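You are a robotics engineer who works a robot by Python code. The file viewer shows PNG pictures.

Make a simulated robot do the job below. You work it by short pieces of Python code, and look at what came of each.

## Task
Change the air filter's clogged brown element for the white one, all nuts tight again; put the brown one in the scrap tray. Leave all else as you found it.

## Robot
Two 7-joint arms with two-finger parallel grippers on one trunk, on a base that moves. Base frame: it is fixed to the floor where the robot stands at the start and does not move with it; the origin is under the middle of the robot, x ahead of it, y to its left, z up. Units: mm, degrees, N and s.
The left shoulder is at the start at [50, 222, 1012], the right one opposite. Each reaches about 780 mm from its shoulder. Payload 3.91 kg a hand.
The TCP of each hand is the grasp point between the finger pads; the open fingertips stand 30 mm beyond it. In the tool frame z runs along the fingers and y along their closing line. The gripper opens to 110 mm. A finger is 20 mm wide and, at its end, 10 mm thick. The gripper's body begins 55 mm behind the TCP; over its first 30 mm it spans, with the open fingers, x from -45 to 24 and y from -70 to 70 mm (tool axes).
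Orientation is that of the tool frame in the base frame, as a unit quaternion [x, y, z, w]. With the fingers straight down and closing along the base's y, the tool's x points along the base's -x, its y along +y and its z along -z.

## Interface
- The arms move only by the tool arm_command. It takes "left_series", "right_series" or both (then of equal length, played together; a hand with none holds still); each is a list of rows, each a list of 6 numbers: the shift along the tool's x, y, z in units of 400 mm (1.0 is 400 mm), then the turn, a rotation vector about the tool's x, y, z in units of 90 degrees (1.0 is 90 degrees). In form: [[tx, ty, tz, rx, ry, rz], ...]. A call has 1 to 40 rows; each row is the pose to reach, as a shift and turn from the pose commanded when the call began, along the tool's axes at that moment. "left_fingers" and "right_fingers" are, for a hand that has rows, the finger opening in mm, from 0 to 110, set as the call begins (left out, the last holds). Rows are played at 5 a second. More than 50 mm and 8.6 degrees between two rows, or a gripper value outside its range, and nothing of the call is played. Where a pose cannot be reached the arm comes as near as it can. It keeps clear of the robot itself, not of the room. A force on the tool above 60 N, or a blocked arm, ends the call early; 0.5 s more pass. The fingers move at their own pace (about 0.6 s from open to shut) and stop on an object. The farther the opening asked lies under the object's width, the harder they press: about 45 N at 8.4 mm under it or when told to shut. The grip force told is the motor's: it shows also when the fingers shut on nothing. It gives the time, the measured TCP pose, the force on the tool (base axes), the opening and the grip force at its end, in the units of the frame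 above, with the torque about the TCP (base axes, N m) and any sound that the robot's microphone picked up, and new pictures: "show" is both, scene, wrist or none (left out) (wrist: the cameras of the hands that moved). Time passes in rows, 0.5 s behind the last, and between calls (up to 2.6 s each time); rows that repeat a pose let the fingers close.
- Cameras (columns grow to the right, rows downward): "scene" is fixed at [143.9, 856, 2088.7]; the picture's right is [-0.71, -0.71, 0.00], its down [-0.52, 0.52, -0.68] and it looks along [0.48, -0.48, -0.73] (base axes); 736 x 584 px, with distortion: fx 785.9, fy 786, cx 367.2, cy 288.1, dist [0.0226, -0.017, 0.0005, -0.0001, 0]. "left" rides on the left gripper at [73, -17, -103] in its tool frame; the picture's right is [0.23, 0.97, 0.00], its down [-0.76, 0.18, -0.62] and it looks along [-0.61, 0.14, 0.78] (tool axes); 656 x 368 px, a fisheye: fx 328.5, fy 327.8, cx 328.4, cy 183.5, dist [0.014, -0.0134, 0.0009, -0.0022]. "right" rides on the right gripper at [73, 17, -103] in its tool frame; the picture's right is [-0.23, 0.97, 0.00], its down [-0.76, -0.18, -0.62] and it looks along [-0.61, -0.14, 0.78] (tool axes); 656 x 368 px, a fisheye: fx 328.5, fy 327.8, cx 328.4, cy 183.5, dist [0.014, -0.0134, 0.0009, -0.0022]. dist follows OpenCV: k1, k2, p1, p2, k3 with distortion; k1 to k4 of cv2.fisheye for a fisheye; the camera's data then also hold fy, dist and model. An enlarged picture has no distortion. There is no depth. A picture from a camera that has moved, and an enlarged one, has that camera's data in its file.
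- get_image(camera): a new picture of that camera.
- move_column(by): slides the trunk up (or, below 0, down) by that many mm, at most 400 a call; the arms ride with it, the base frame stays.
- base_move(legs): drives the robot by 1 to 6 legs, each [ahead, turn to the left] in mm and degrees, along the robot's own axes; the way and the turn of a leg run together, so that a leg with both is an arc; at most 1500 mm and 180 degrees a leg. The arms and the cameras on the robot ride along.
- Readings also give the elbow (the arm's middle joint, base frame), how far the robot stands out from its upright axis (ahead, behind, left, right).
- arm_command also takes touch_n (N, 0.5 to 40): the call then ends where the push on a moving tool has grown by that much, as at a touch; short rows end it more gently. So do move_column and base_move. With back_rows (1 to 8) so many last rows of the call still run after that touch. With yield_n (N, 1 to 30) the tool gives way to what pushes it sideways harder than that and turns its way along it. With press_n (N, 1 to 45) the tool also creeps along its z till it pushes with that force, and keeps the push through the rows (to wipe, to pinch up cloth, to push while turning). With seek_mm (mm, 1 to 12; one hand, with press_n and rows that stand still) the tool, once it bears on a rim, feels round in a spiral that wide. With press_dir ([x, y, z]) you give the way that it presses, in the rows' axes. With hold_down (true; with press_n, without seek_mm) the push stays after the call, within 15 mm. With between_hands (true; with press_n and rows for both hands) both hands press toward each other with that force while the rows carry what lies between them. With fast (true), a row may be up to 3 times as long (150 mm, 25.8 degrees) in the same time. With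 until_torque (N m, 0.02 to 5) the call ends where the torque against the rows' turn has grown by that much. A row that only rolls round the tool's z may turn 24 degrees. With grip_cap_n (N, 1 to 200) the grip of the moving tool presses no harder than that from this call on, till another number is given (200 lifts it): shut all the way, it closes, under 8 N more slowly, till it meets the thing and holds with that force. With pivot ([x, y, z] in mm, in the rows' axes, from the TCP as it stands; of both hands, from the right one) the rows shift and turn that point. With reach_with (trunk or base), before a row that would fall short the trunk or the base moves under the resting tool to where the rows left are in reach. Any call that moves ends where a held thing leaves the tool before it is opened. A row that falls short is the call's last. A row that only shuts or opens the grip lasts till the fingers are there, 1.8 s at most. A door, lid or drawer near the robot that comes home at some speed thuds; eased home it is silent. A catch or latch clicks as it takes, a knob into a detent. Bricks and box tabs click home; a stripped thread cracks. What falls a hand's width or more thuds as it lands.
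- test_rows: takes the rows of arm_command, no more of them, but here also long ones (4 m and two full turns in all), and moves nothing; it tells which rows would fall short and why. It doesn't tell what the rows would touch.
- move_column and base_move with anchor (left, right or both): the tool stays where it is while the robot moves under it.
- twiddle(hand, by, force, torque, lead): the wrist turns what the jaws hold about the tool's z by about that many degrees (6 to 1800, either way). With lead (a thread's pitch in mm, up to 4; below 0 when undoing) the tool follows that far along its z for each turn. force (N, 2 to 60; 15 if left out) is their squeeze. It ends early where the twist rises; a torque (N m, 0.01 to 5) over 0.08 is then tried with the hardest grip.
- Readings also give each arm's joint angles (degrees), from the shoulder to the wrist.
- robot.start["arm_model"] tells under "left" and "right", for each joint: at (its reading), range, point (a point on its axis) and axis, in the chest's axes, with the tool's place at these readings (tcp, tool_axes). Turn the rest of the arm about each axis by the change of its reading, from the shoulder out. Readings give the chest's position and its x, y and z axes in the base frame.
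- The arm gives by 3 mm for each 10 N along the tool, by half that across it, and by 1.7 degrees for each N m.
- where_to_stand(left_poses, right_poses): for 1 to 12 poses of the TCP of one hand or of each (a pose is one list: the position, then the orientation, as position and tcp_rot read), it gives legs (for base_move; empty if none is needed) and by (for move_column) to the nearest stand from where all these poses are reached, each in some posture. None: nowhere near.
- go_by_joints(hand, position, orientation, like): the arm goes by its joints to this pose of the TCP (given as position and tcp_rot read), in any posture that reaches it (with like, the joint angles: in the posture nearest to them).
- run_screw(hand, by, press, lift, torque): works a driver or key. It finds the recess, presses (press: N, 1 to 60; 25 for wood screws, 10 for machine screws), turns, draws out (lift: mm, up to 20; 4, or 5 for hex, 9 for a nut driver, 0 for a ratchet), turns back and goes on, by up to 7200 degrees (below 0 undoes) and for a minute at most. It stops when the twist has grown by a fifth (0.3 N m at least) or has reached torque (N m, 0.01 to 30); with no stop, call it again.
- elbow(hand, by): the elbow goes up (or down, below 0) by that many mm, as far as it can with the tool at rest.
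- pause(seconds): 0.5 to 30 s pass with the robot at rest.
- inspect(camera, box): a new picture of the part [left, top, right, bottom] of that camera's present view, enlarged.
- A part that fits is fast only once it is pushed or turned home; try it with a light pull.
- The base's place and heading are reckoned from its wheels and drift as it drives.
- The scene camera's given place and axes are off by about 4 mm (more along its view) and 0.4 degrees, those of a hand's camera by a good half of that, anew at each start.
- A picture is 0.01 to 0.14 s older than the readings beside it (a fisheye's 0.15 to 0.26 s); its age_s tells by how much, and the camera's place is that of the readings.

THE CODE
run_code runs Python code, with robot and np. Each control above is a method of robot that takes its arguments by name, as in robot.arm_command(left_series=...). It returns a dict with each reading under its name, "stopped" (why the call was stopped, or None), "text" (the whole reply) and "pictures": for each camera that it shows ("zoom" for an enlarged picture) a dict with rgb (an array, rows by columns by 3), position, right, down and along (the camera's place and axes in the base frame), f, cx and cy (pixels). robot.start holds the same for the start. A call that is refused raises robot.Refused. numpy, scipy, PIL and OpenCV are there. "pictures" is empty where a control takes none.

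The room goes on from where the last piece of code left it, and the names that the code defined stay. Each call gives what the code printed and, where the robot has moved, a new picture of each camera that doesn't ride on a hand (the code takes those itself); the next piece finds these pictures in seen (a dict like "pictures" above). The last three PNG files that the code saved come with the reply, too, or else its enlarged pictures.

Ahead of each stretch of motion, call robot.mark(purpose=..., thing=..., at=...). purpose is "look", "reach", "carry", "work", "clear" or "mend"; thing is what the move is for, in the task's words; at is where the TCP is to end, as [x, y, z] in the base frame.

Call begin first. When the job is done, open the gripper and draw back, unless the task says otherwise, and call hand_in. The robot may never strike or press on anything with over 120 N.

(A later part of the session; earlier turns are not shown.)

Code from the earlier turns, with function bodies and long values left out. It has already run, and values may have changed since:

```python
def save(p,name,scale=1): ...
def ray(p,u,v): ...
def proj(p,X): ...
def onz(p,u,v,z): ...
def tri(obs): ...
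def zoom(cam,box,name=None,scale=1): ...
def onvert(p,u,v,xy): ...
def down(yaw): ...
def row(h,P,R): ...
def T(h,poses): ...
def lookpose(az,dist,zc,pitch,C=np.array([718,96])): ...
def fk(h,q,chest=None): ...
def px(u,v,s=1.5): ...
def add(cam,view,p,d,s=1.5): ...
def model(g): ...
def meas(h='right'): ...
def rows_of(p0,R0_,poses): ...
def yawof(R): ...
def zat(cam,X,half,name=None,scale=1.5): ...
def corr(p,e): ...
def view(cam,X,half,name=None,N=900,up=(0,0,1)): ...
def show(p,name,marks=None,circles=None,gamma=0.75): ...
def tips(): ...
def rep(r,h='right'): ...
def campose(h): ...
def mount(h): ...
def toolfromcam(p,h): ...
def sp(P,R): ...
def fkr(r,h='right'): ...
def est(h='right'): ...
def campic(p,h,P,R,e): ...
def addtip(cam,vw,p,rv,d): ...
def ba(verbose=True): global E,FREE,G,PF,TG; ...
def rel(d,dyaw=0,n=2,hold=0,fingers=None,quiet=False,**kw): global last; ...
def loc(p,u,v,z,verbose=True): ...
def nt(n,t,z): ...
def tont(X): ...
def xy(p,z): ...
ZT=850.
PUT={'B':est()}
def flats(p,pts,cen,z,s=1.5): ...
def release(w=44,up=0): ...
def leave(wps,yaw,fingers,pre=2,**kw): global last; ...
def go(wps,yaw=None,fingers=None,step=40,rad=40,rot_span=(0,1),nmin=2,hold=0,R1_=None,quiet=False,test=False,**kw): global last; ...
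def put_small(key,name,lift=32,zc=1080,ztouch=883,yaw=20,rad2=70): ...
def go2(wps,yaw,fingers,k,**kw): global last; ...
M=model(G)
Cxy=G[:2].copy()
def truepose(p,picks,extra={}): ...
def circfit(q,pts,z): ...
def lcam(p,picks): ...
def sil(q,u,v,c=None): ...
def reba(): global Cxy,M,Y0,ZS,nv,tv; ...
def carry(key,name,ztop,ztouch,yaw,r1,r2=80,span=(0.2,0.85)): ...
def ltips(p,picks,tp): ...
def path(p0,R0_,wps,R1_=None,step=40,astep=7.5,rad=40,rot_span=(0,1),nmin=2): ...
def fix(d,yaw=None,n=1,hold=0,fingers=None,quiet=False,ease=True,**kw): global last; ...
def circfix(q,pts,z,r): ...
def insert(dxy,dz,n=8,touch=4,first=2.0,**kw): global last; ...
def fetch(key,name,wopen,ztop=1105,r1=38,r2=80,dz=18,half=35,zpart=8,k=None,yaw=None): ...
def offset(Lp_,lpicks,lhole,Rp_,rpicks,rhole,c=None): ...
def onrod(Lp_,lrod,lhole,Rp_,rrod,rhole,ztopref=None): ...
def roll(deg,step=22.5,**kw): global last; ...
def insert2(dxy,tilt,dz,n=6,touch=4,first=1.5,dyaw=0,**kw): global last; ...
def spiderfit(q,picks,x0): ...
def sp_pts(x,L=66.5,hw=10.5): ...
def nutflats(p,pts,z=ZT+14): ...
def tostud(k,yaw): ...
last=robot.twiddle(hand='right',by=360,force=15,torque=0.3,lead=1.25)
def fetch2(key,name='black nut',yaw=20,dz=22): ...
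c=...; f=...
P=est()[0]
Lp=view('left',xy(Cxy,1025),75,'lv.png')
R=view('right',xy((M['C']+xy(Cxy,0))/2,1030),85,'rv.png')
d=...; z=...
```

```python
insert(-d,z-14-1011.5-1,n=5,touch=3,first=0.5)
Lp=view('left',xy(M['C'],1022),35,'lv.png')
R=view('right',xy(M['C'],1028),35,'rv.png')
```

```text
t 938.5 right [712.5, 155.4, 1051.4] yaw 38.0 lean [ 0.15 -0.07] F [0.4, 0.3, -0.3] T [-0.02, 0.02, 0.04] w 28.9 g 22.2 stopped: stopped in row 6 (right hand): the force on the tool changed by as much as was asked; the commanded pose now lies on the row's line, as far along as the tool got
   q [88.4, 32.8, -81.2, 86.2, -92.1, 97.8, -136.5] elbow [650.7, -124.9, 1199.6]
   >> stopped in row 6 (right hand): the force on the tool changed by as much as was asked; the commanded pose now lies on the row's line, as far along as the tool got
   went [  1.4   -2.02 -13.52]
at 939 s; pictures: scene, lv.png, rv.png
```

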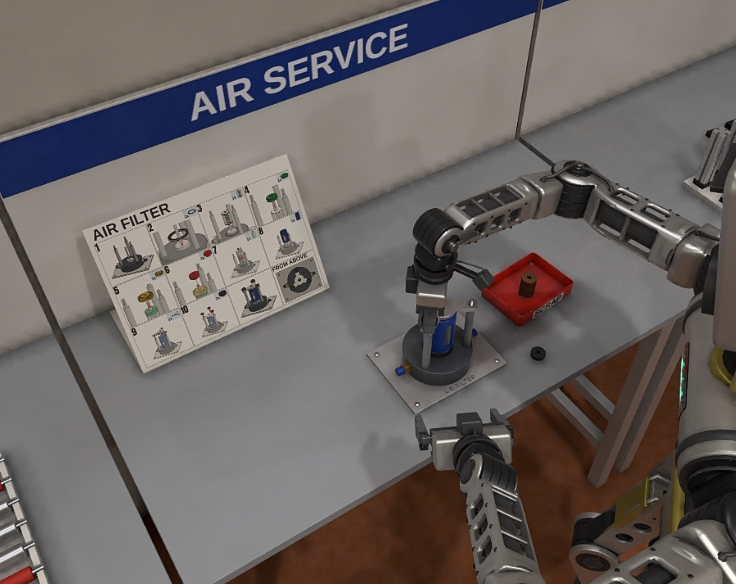

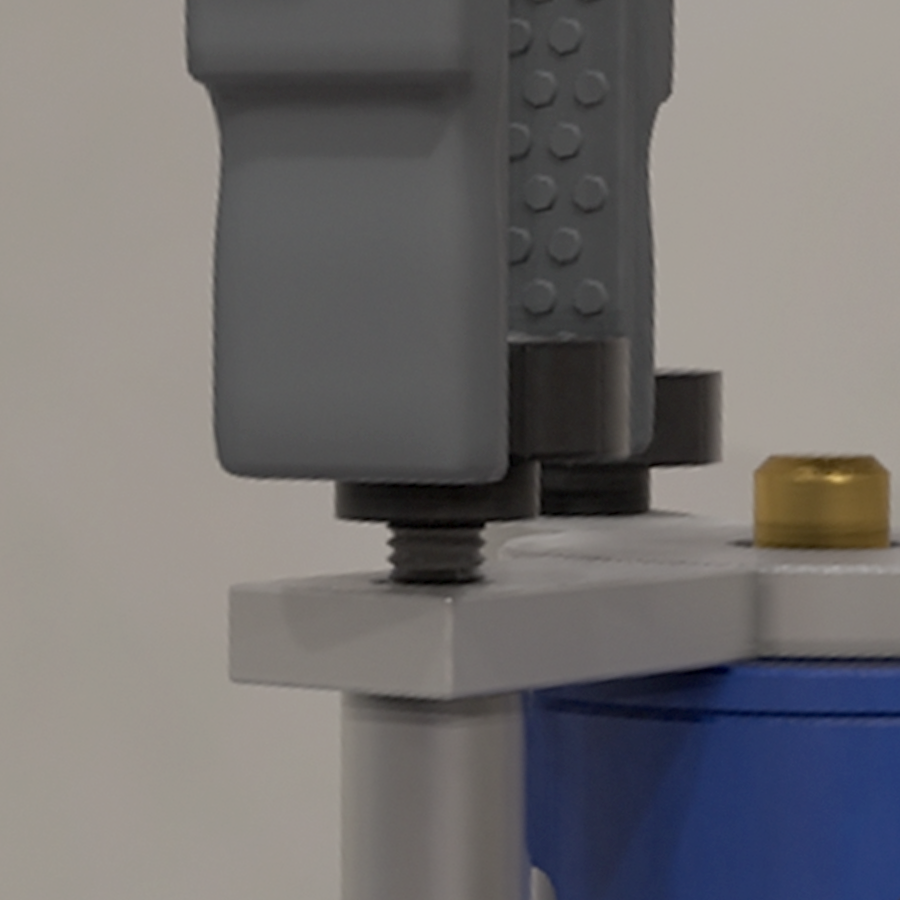

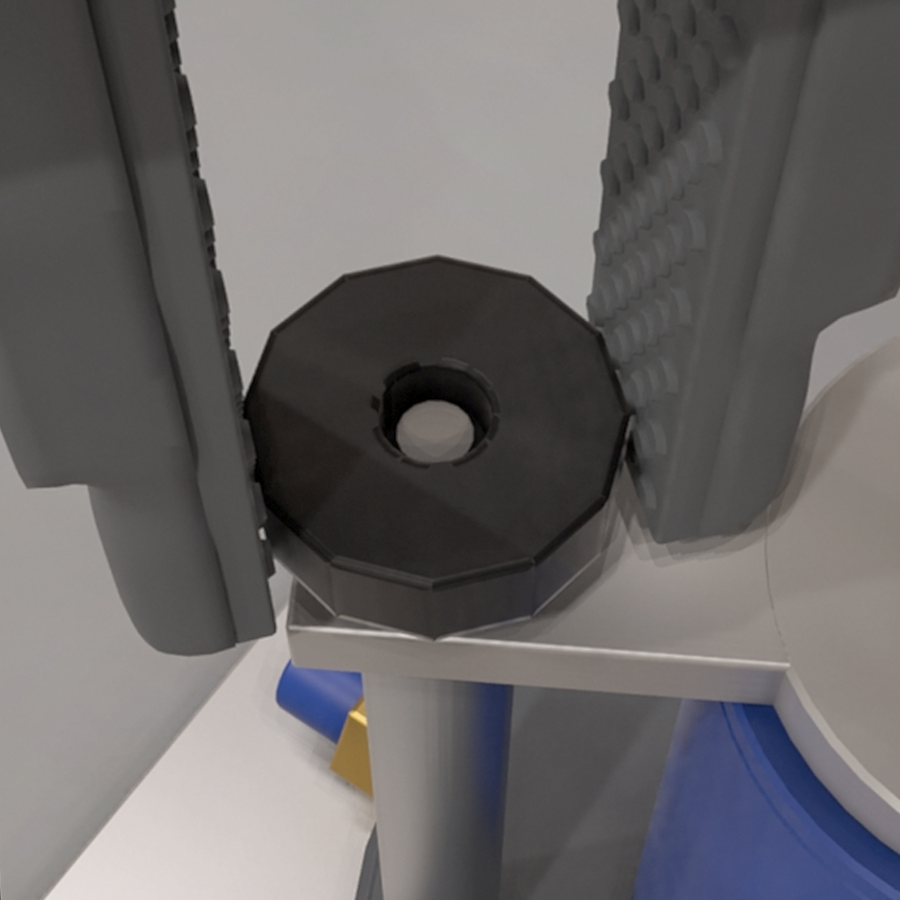

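```python
robot.mark(purpose='work',thing='black nut',at=list(xy(M['C'],1045)))
roll(270,press_n=4,until_torque=0.2)
Lp=view('left',xy(M['C'],1022),35,'lv.png')
```

```text
t 941.6 right [713.4, 154.5, 1050.1] yaw 128.0 lean [ 0.31 -0.15] F [-0.5, -0.3, 3.8] T [-0.03, 0.03, 0.05] w 28.9 g 22.4 stopped: None
   q [84.1, 32.0, -75.0, 86.0, -96.3, 101.4, 133.1] elbow [648.7, -121.7, 1184.4]
at 942 s; pictures: scene, lv.png
```

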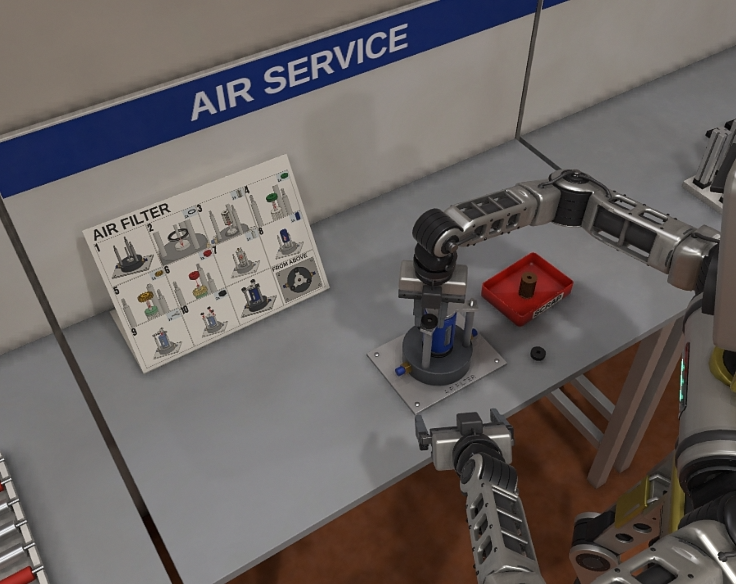

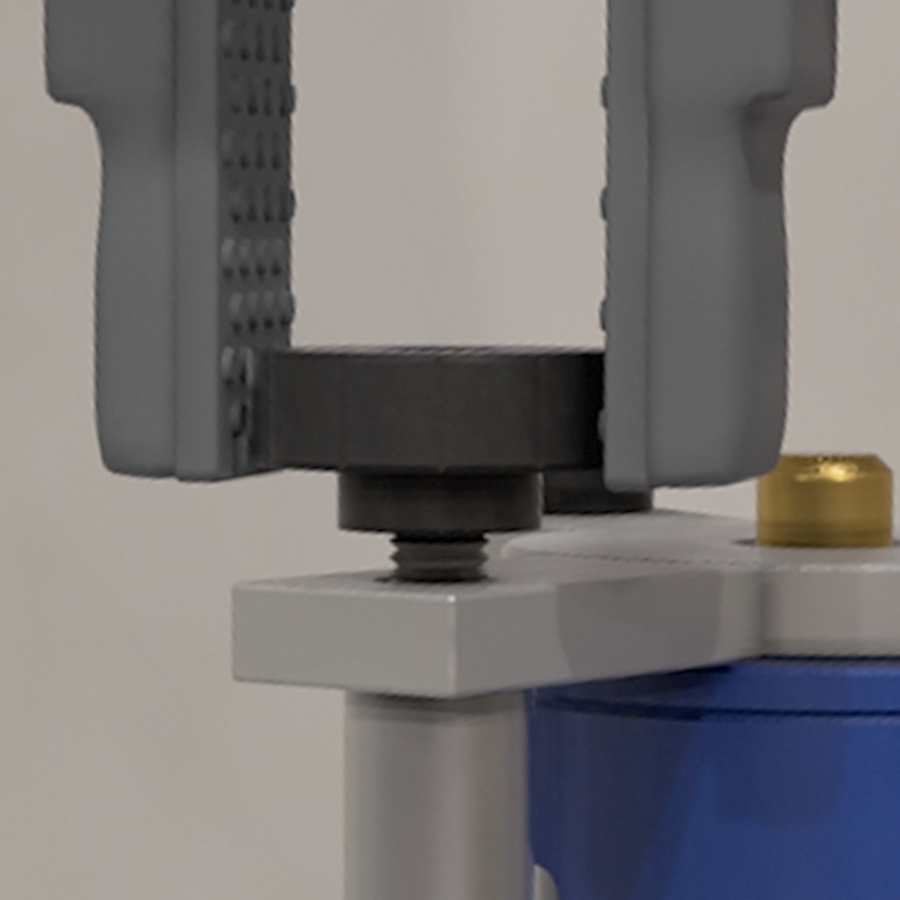

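```python
last=robot.twiddle(hand='right',by=1440,force=15,torque=0.3,lead=1.25); rep(last)
Lp=view('left',xy(M['C'],1022),35,'lv0.png')
if last['stopped'] is None:
    last=robot.twiddle(hand='right',by=360,force=15,torque=0.3,lead=1.25); rep(last)
Lp=view('left',xy(M['C'],1022),35,'lv.png')
R=view('right',xy(M['C'],1024),35,'rv.png')
```

```text
t 1009.9 right [713.9, 155.8, 1044.9] yaw 107.1 lean [-0.55 -0.16] F [0.4, 0.3, -0.1] T [-0.02, 0.02, 0.01] w 45.1 g 0.0 stopped: None
   q [79.5, 30.7, -68.9, 85.3, -100.1, 105.0, 153.1] elbow [649.2, -117.1, 1165.8]
   >> fingers rolled: 1100.0
   >> strokes: 7
t 1045.1 right [713.5, 156.3, 1044.6] yaw -98.4 lean [-0.02 -0.32] F [-0.1, 0.7, 0.4] T [-0.02, -0.02, -0.01] w 45.9 g 0.0 stopped: the twist at the wrist rose to the torque asked for
   q [83.3, 31.6, -74.8, 85.6, -96.7, 101.6, -0.7] elbow [647.5, -117.9, 1181.1]
   >> fingers rolled: 257.0
   >> strokes: 4
   >> stopped: the twist at the wrist rose to the torque asked for
at 1045 s; pictures: scene, lv0.png, lv.png, rv.png
```

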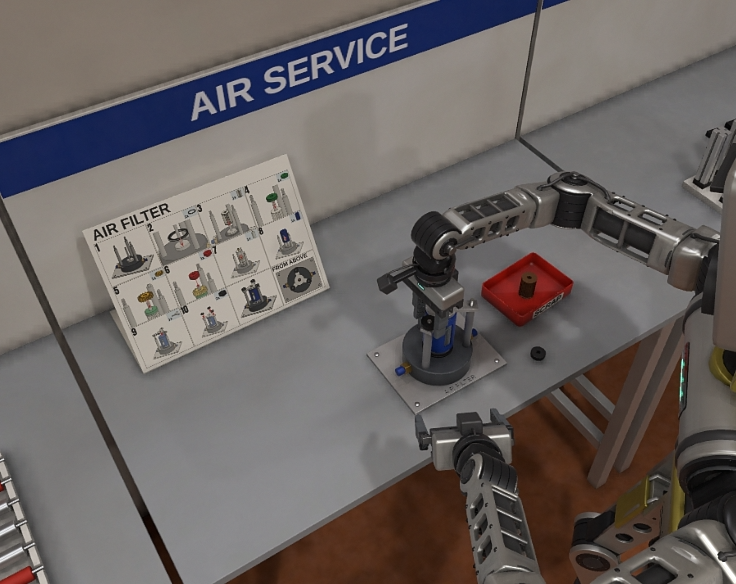

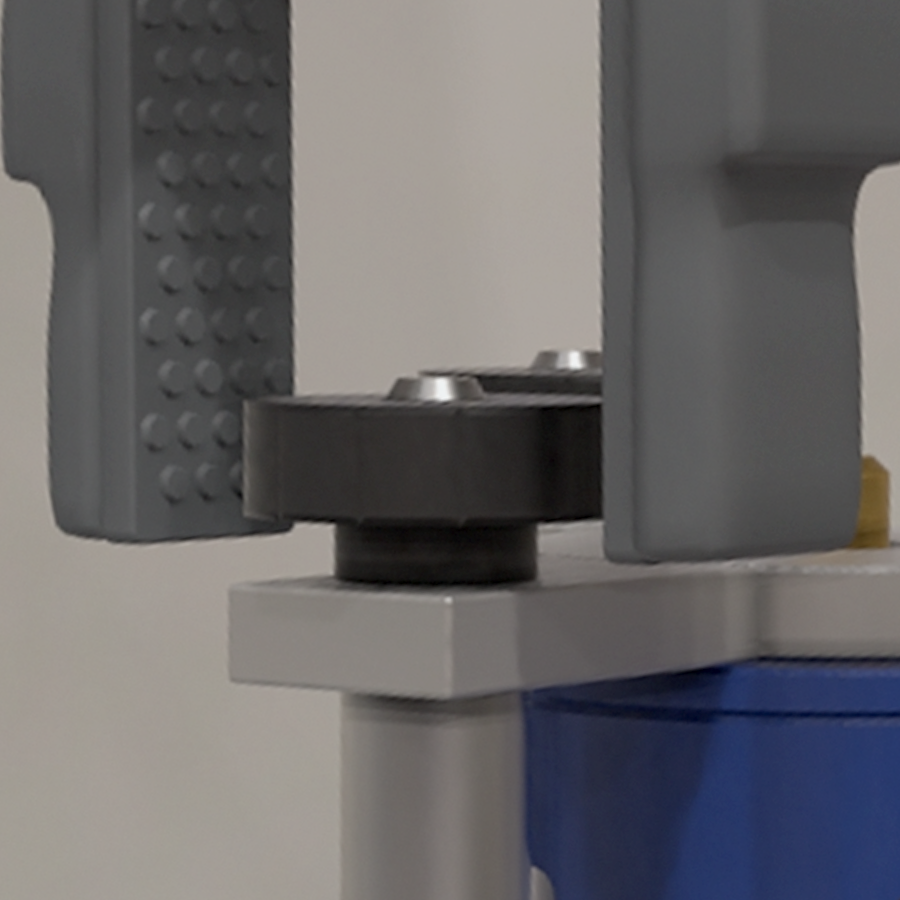

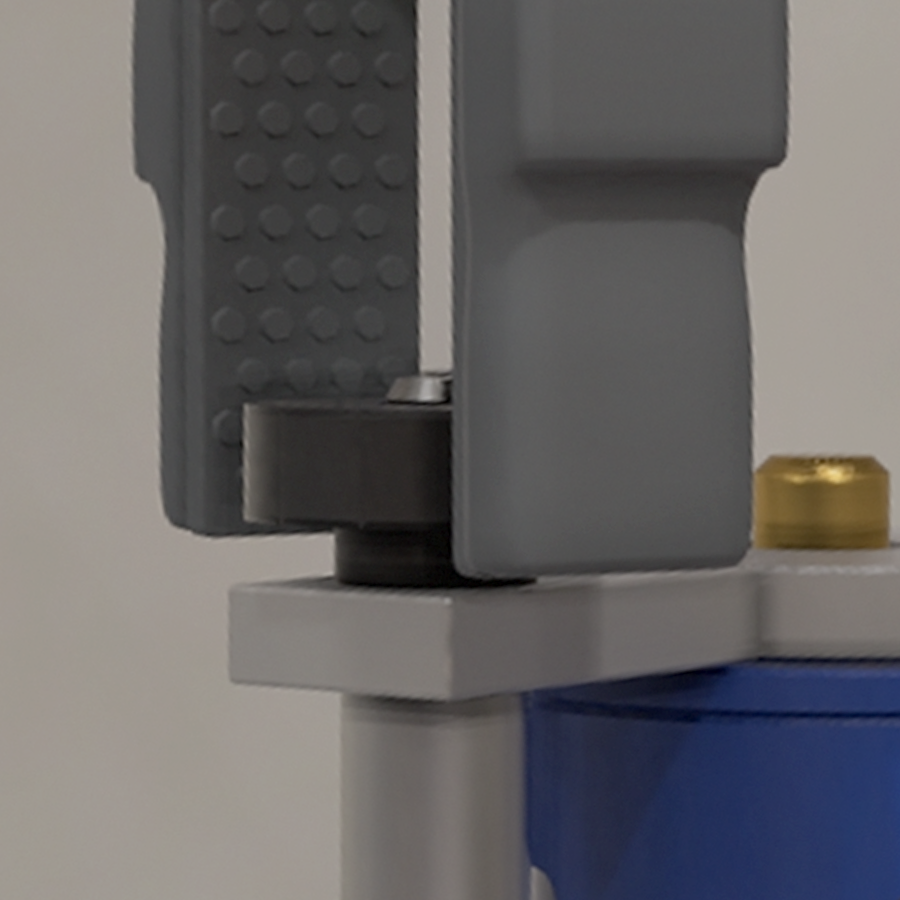

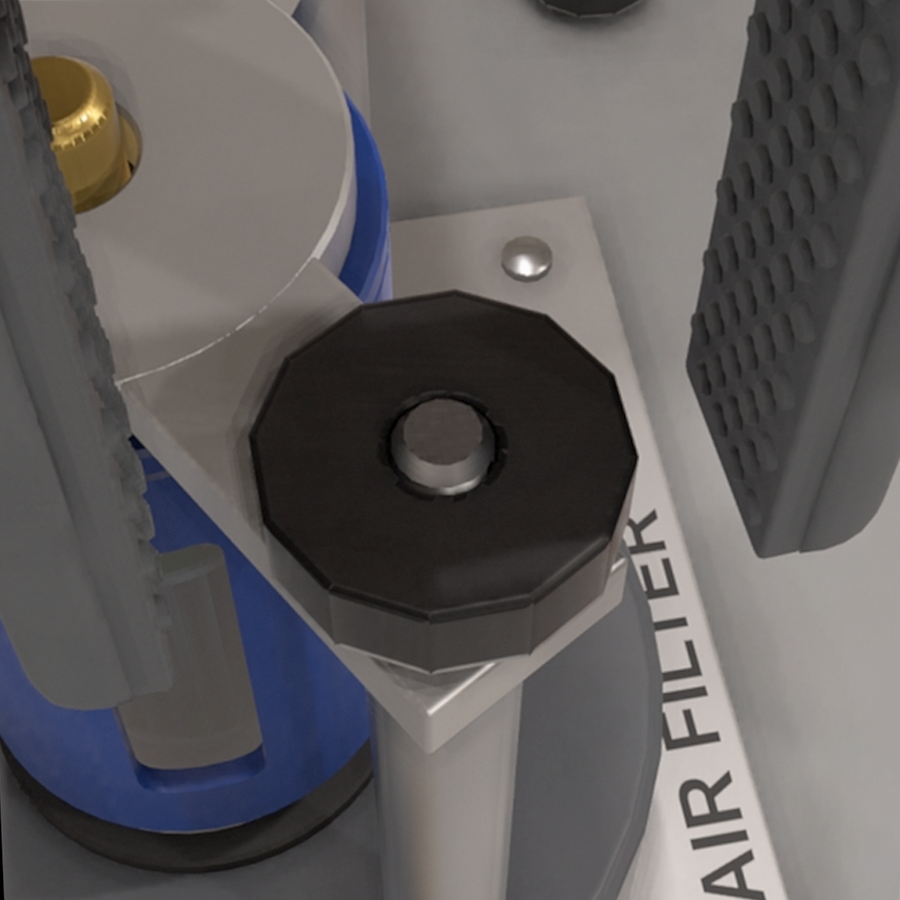

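```python
R=fetch2('B',yaw=23)
Lp=view('left',xy(Cxy,1015),75,'lv.png')
```

```text
t 1049.8 right [596.9, -46.3, 906.4] yaw 22.7 lean [-0.04 -0.36] F [0.9, 0.2, -0.7] T [0.01, -0.02, -0.03] w 45.9 g 0.0 stopped: None
   q [65.3, 74.2, -88.5, 131.3, -110.1, 78.3, -115.3] elbow [561.7, -325.1, 1163.2]
   err [-0.44 -0.27  1.17] rows 23
at 1050 s; pictures: scene, rv.png, lv.png
```

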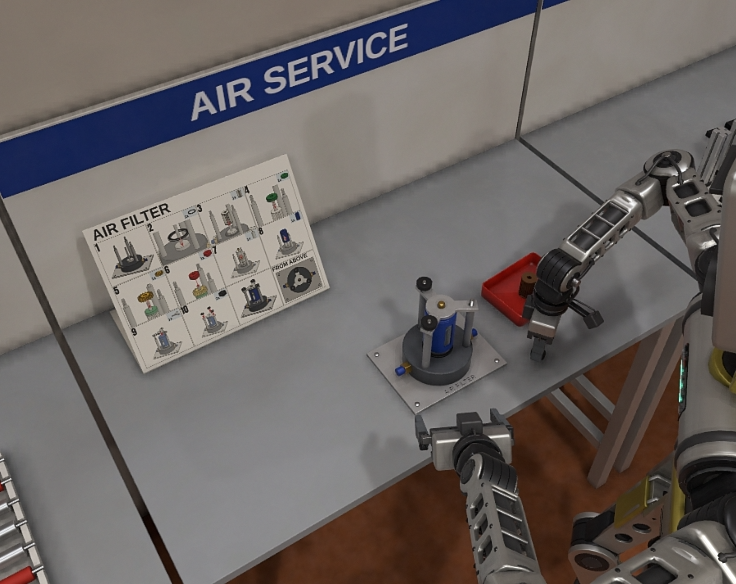

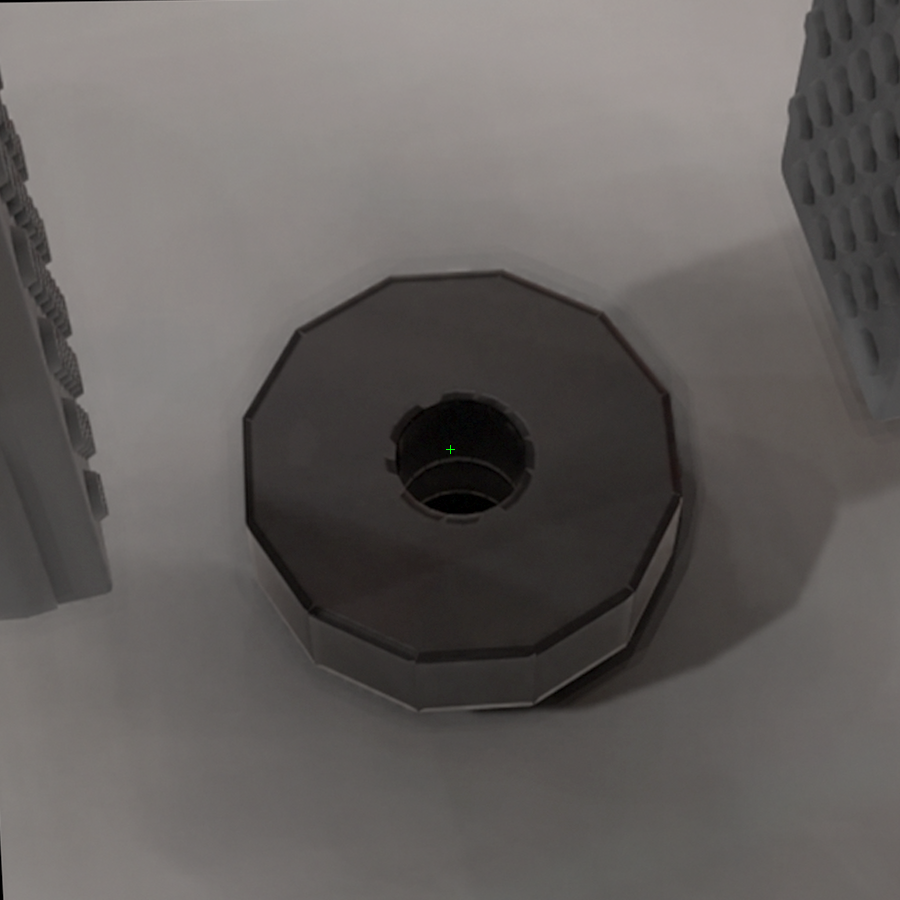

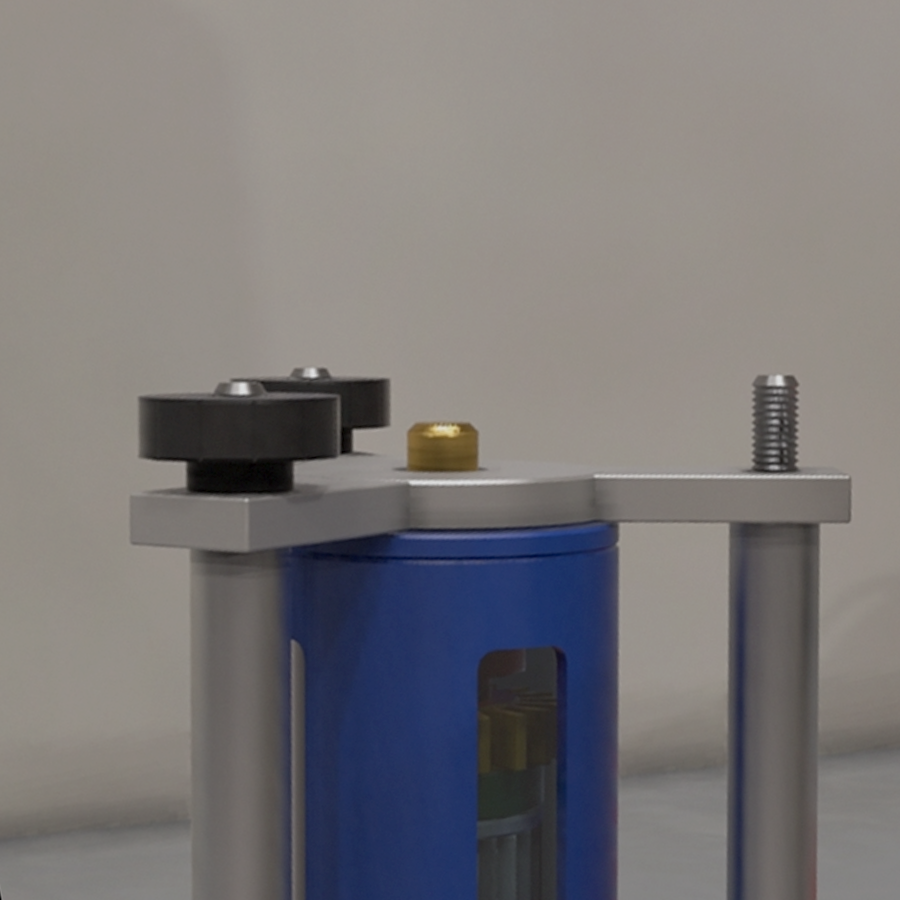

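```python
c,f=nutflats(R,[(390,277),(503,271),(602,313),(668,395),(681,497),(633,592),(535,653),(415,659),(309,612),(246,524),(244,419),(298,331)])
f=f+30 if f<15 else f
P=est()[0]; d=(c-P)[:2]; print(P,d,f)
assert np.linalg.norm(d)<3 and 20<f<46
fix([d[0],d[1],883.3-P[2]],yaw=f,n=2,fingers=37,hold=1)
R=view('right',xy(PUT['B'][0],ZT+14),30,'rv.png')
```

```text
centre [597.08 -46.41 864.  ] flat normal 12.604500952079675 radii [14.9 14.9 14.9 14.8 14.9 14.9 14.9 14.8 14.9 14.9 14.8 14.8]
[597.06 -46.28 905.94] [ 0.02 -0.14] 42.604500952079675
t 1051.1 right [597.0, -46.6, 881.6] yaw 42.8 lean [-0.26  0.02] F [-0.1, -0.4, -0.2] T [-0.01, -0.03, -0.02] w 36.8 g 0.0 stopped: None
   q [62.9, 73.0, -90.7, 128.9, -113.3, 74.5, -135.5] elbow [568.4, -316.6, 1155.3]
at 1051 s; pictures: scene, rv.png
```

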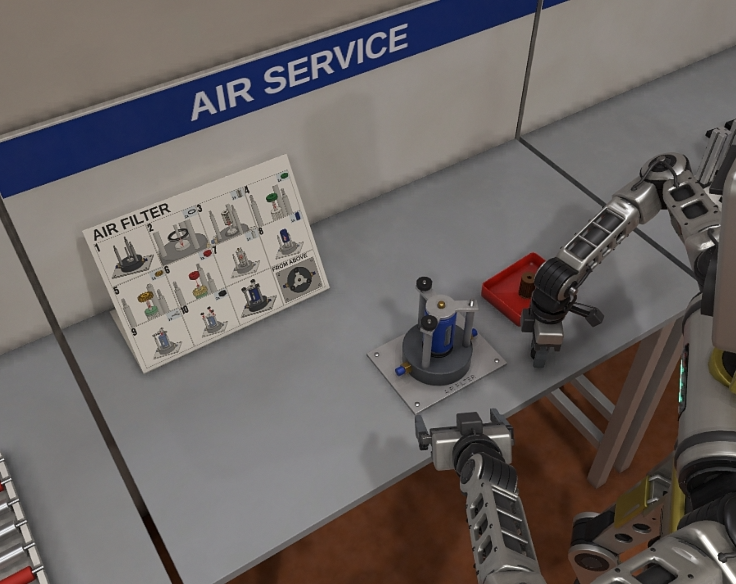

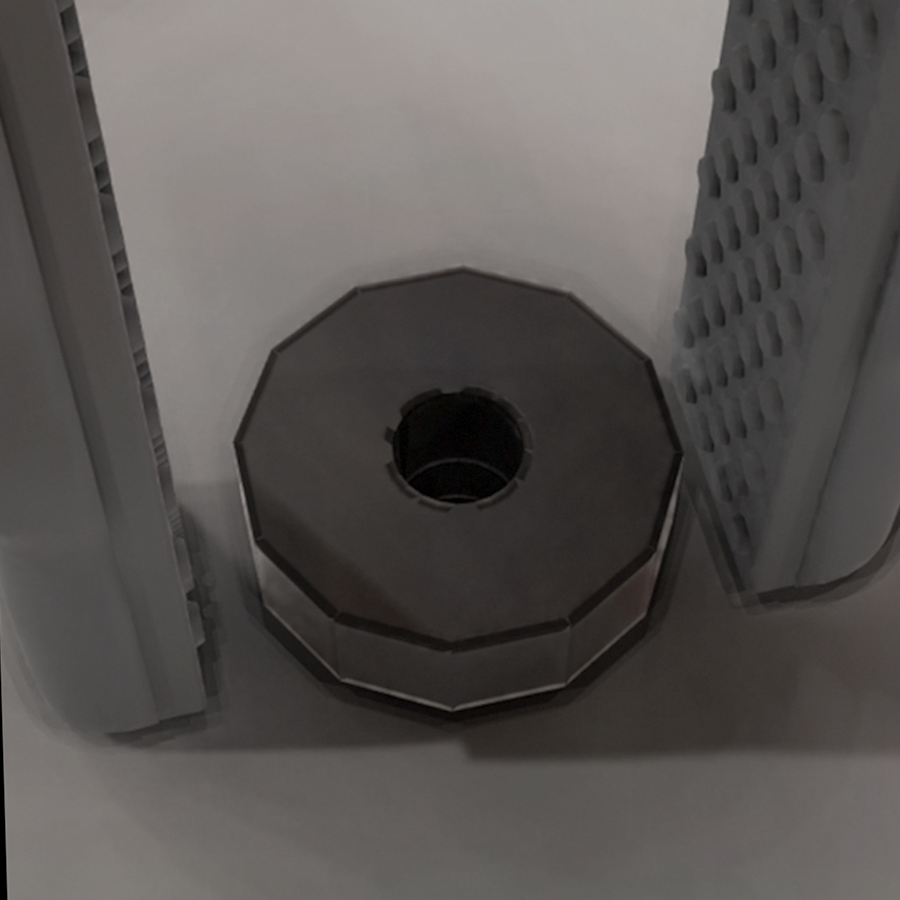

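```python
c,f=nutflats(R,[(463,267),(569,291),(650,358),(683,453),(657,549),(568,622),(451,650),(335,617),(257,540),(234,442),(273,351),(357,287)])
f=f+30 if f<15 else f
P=est()[0]; d=(c-P)[:2]; print(P,d,f)
assert np.linalg.norm(d)<1.5
fix([d[0],d[1],np.clip(883.3-P[2],0,1)],yaw=f,n=1,hold=3,fingers=10,grip_cap_n=25)
assert 27<last['right_grip_width']<30.5
tostud('B',38)
Lp=view('left',xy(Cxy,1025),75,'lv.png')
R=view('right',xy((M['B']+xy(Cxy,0))/2,1030),85,'rv.png')
show(R,'rv.png',[M[k] for k in ['A','B','C','pin']]); show(Lp,'lv.png',[M[k] for k in ['A','B','C','pin']])
```

```text
centre [597.31 -46.51 864.  ] flat normal 12.892147708125904 radii [14.9 15.  15.  15.  15.  14.8 15.  14.9 14.9 15.  14.8 14.9]
[597.5  -45.84 881.81] [-0.19 -0.67] 42.892147708125904
t 1052.0 right [597.4, -47.7, 883.0] yaw 42.9 lean [0.15 0.55] F [1.4, -0.6, 0.2] T [0.0, 0.03, 0.01] w 29.2 g 21.8 stopped: None
   q [62.9, 73.4, -90.6, 129.3, -113.5, 74.3, -135.4] elbow [568.2, -324.2, 1156.7]
t 1054.7 right [692.6, 63.2, 1065.7] yaw 38.2 lean [0.07 0.15] F [0.6, -0.3, -1.3] T [-0.01, 0.01, -0.03] w 29.2 g 21.9 stopped: None
   q [86.8, 50.4, -76.3, 104.7, -89.2, 101.3, -135.6] elbow [636.6, -216.6, 1200.7]
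   err [-1.57  0.62  1.02] rows 13
at 1055 s; pictures: scene, rv.png, lv.png
```

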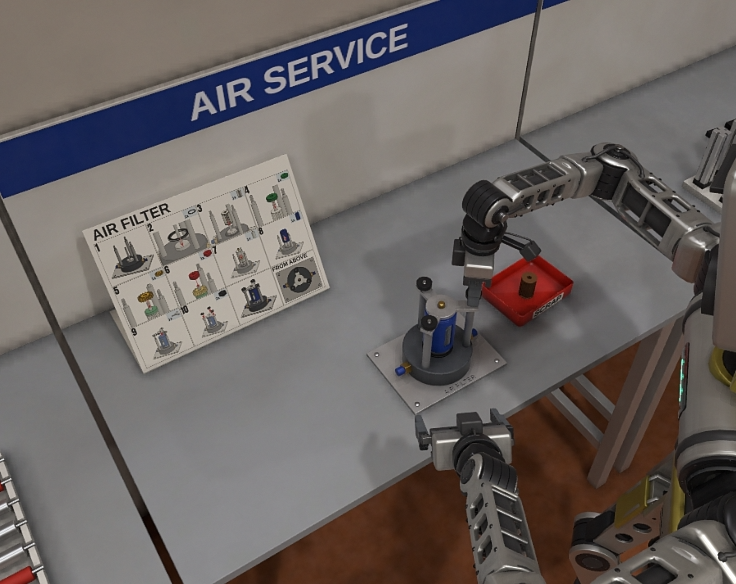

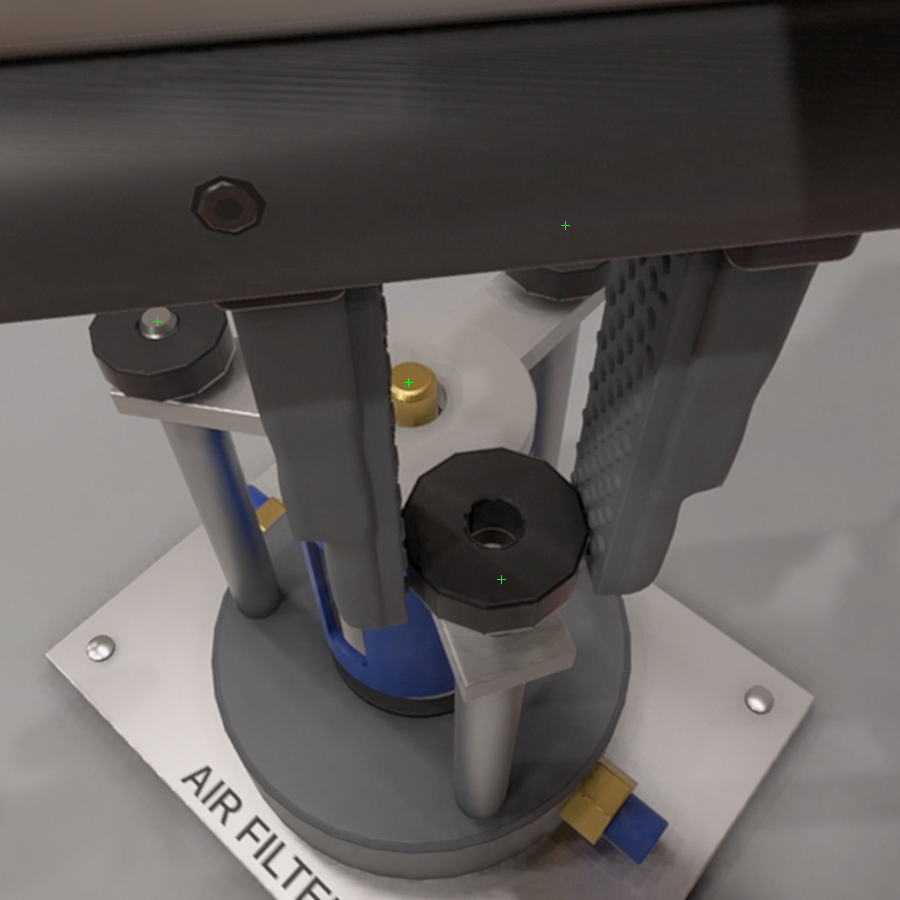

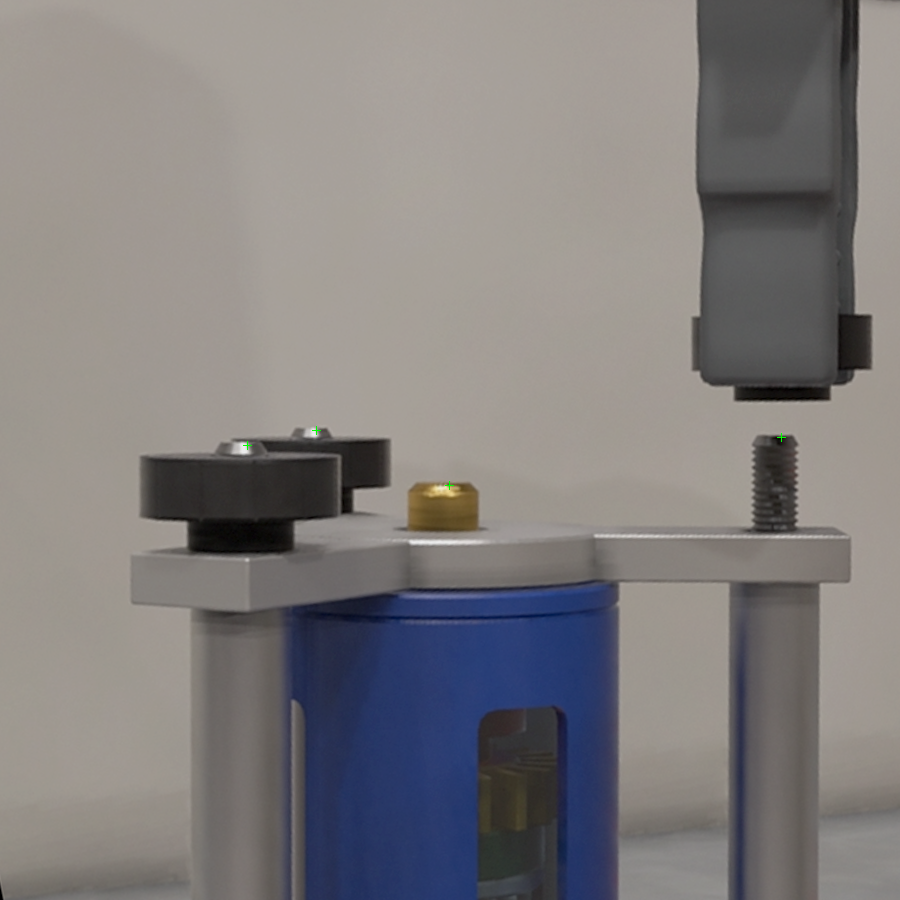

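```python
d,z=offset(Lp,{'A':(311,428),'B':(775.5,436),'C':(241,443),'pin':(443.5,483)},(782.5,316),R,{'pin':(411,377),'C':(156,317),'FR':(759,699),'NL':(100,648)},(495,523),c=M['B'])
```

```text
lcam [-0.01 -0.11  0.66 -0.03  0.   -0.01] [ 0.05  0.26 -0.2  -0.37 -0.25  0.07  0.45 -0.05]
true [ 692.08   64.34 1064.96] corr [-0.3   0.69 -0.86 -0.04 -0.03 -0.02] res [-1.81  0.68  0.78 -0.31  0.9  -0.08  0.51 -0.38]
top z 1046.92 right cam [-2.4   0.82] sideways: right cam 1.17, left cam 1.09 in tool [ 0.77 -0.04 18.04]
offset [-2.36  0.86]
at 1055 s; pictures: none, as the robot has not moved
```

```python
insert(-d*0.95,z-14-1011.5-1,n=5,touch=3,first=0.8)
Lp=view('left',xy(M['B'],1022),35,'lv.png')
R=view('right',xy(M['B'],1028),35,'rv.png')
```

```text
t 1056.0 right [695.4, 62.0, 1058.8] yaw 38.2 lean [-0.07  0.22] F [-1.3, 2.1, -0.2] T [0.03, 0.04, -0.01] w 29.2 g 21.5 stopped: stopped in row 4 (right hand): the force on the tool changed by as much as was asked; the commanded pose now lies on the row's line, as far along as the tool got
   q [86.0, 50.6, -76.5, 104.3, -89.9, 100.6, -136.3] elbow [633.1, -216.0, 1195.4]
   >> stopped in row 4 (right hand): the force on the tool changed by as much as was asked; the commanded pose now lies on the row's line, as far along as the tool got
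   went [ 2.6  -1.39 -6.79]
at 1056 s; pictures: scene, lv.png, rv.png
```

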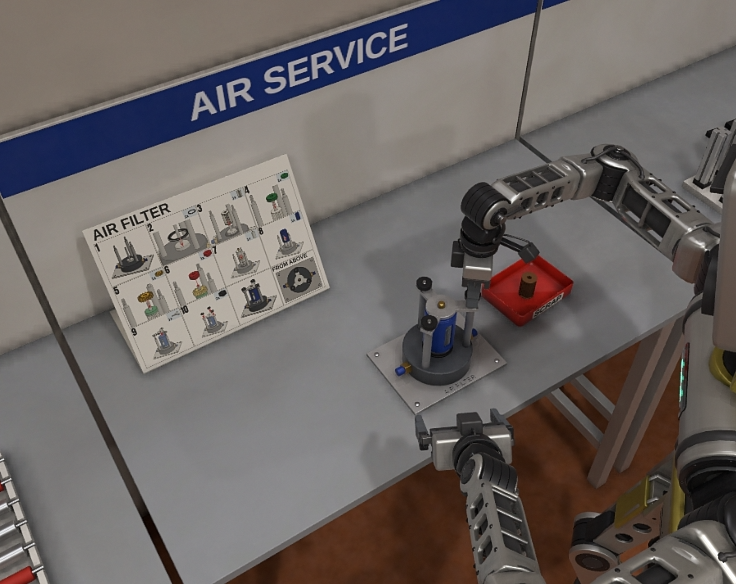

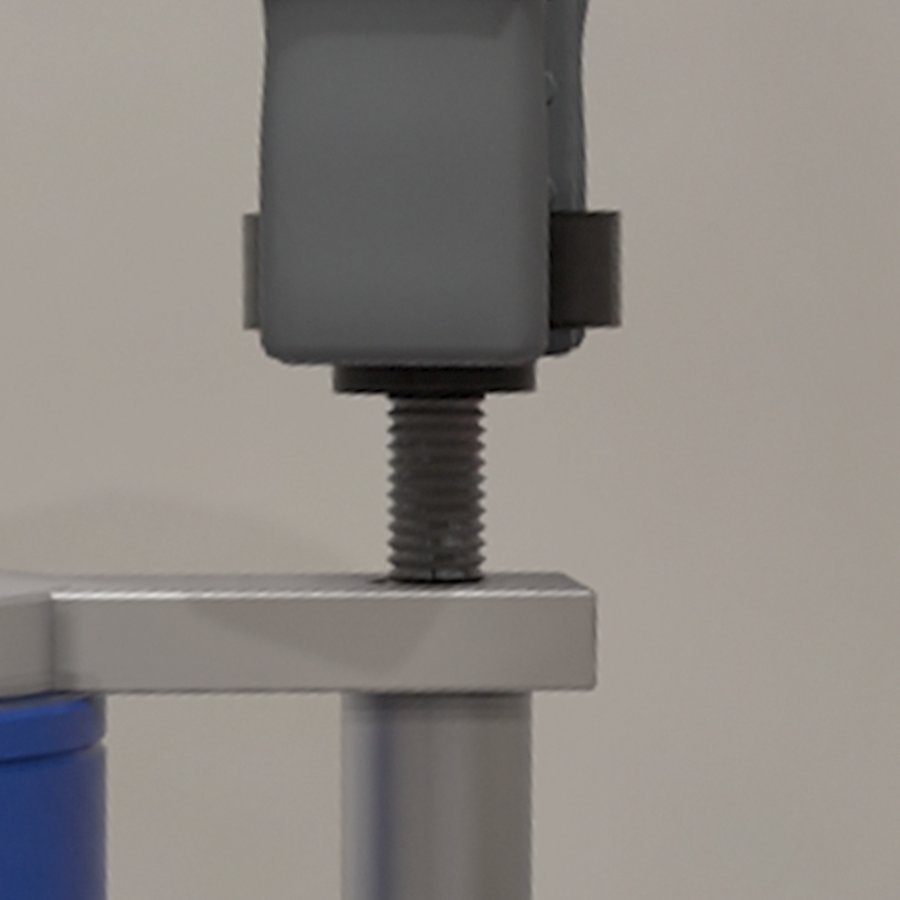

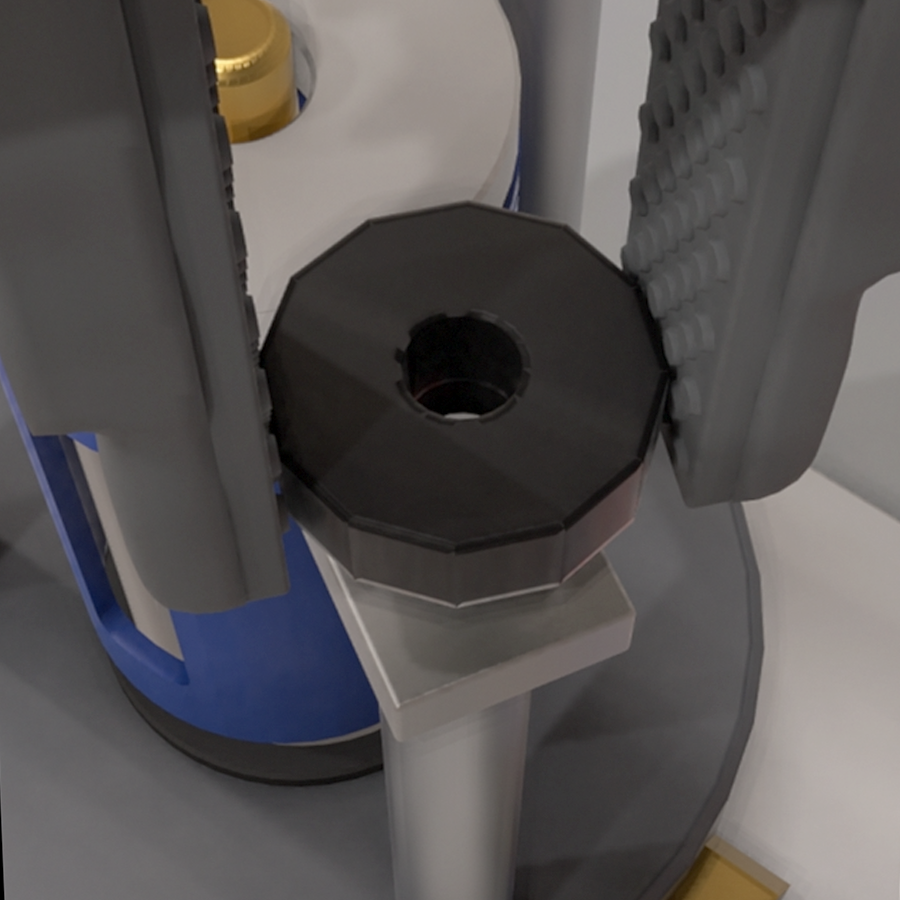

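```python
insert([-0.3,0.45],13.5,n=4,touch=3.5,first=0.3)
Lp=view('left',xy(M['B'],1022),35,'lv.png')
R=view('right',xy(M['B'],1028),35,'rv.png')
```

```text
t 1057.8 right [693.7, 62.6, 1048.8] yaw 38.2 lean [0.07 0.15] F [0.0, 0.8, -0.5] T [0.02, -0.01, 0.01] w 29.2 g 22.3 stopped: stopped in row 5 (right hand): the force on the tool changed by as much as was asked; the commanded pose now lies on the row's line, as far along as the tool got
   q [84.8, 50.7, -76.9, 104.7, -90.9, 99.5, -136.2] elbow [635.4, -215.3, 1192.5]
   >> stopped in row 5 (right hand): the force on the tool changed by as much as was asked; the commanded pose now lies on the row's line, as far along as the tool got
   went [ -1.01   0.98 -10.  ]
at 1058 s; pictures: scene, lv.png, rv.png
```

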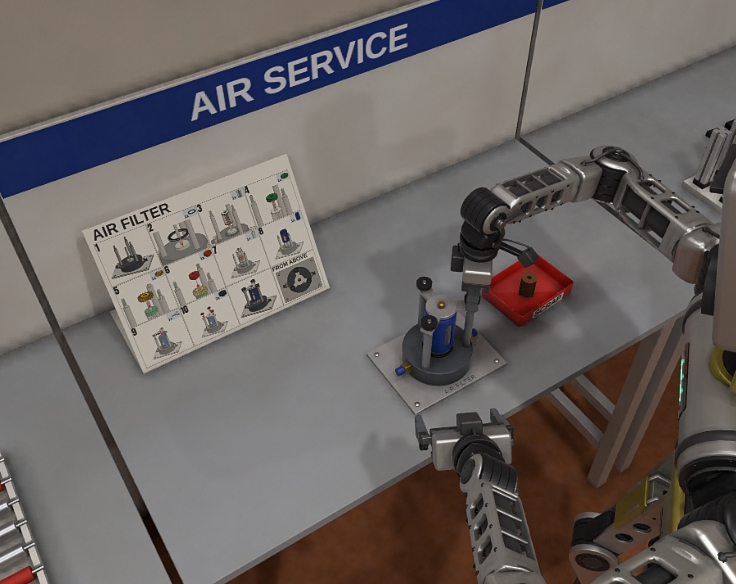

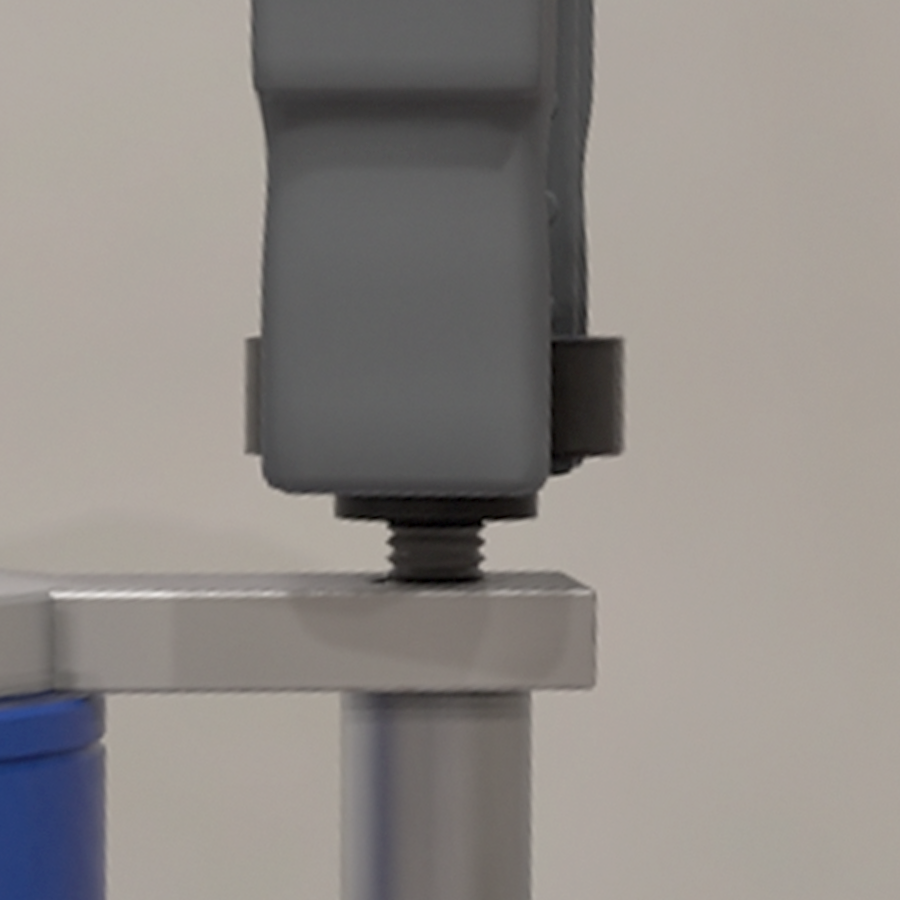

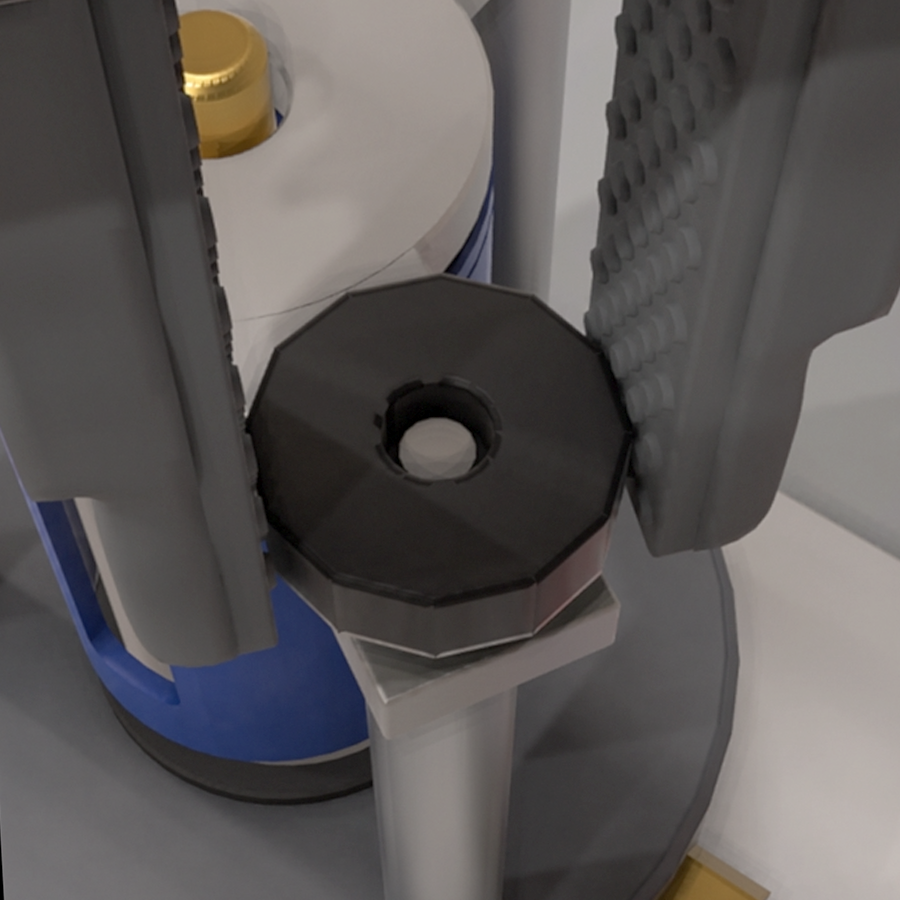

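```python
robot.mark(purpose='work',thing='black nut',at=list(xy(M['B'],1044)))
roll(270,press_n=4,until_torque=0.2)
Lp=view('left',xy(M['B'],1022),35,'lv.png')
```

```text
t 1060.9 right [695.5, 62.6, 1049.5] yaw 128.0 lean [-0.15 -0.05] F [-3.7, -1.1, 0.6] T [0.0, -0.01, 0.02] w 29.2 g 21.6 stopped: None
   q [79.3, 49.5, -70.0, 104.4, -93.7, 103.3, 133.7] elbow [634.2, -211.8, 1174.2]
at 1061 s; pictures: scene, lv.png
```

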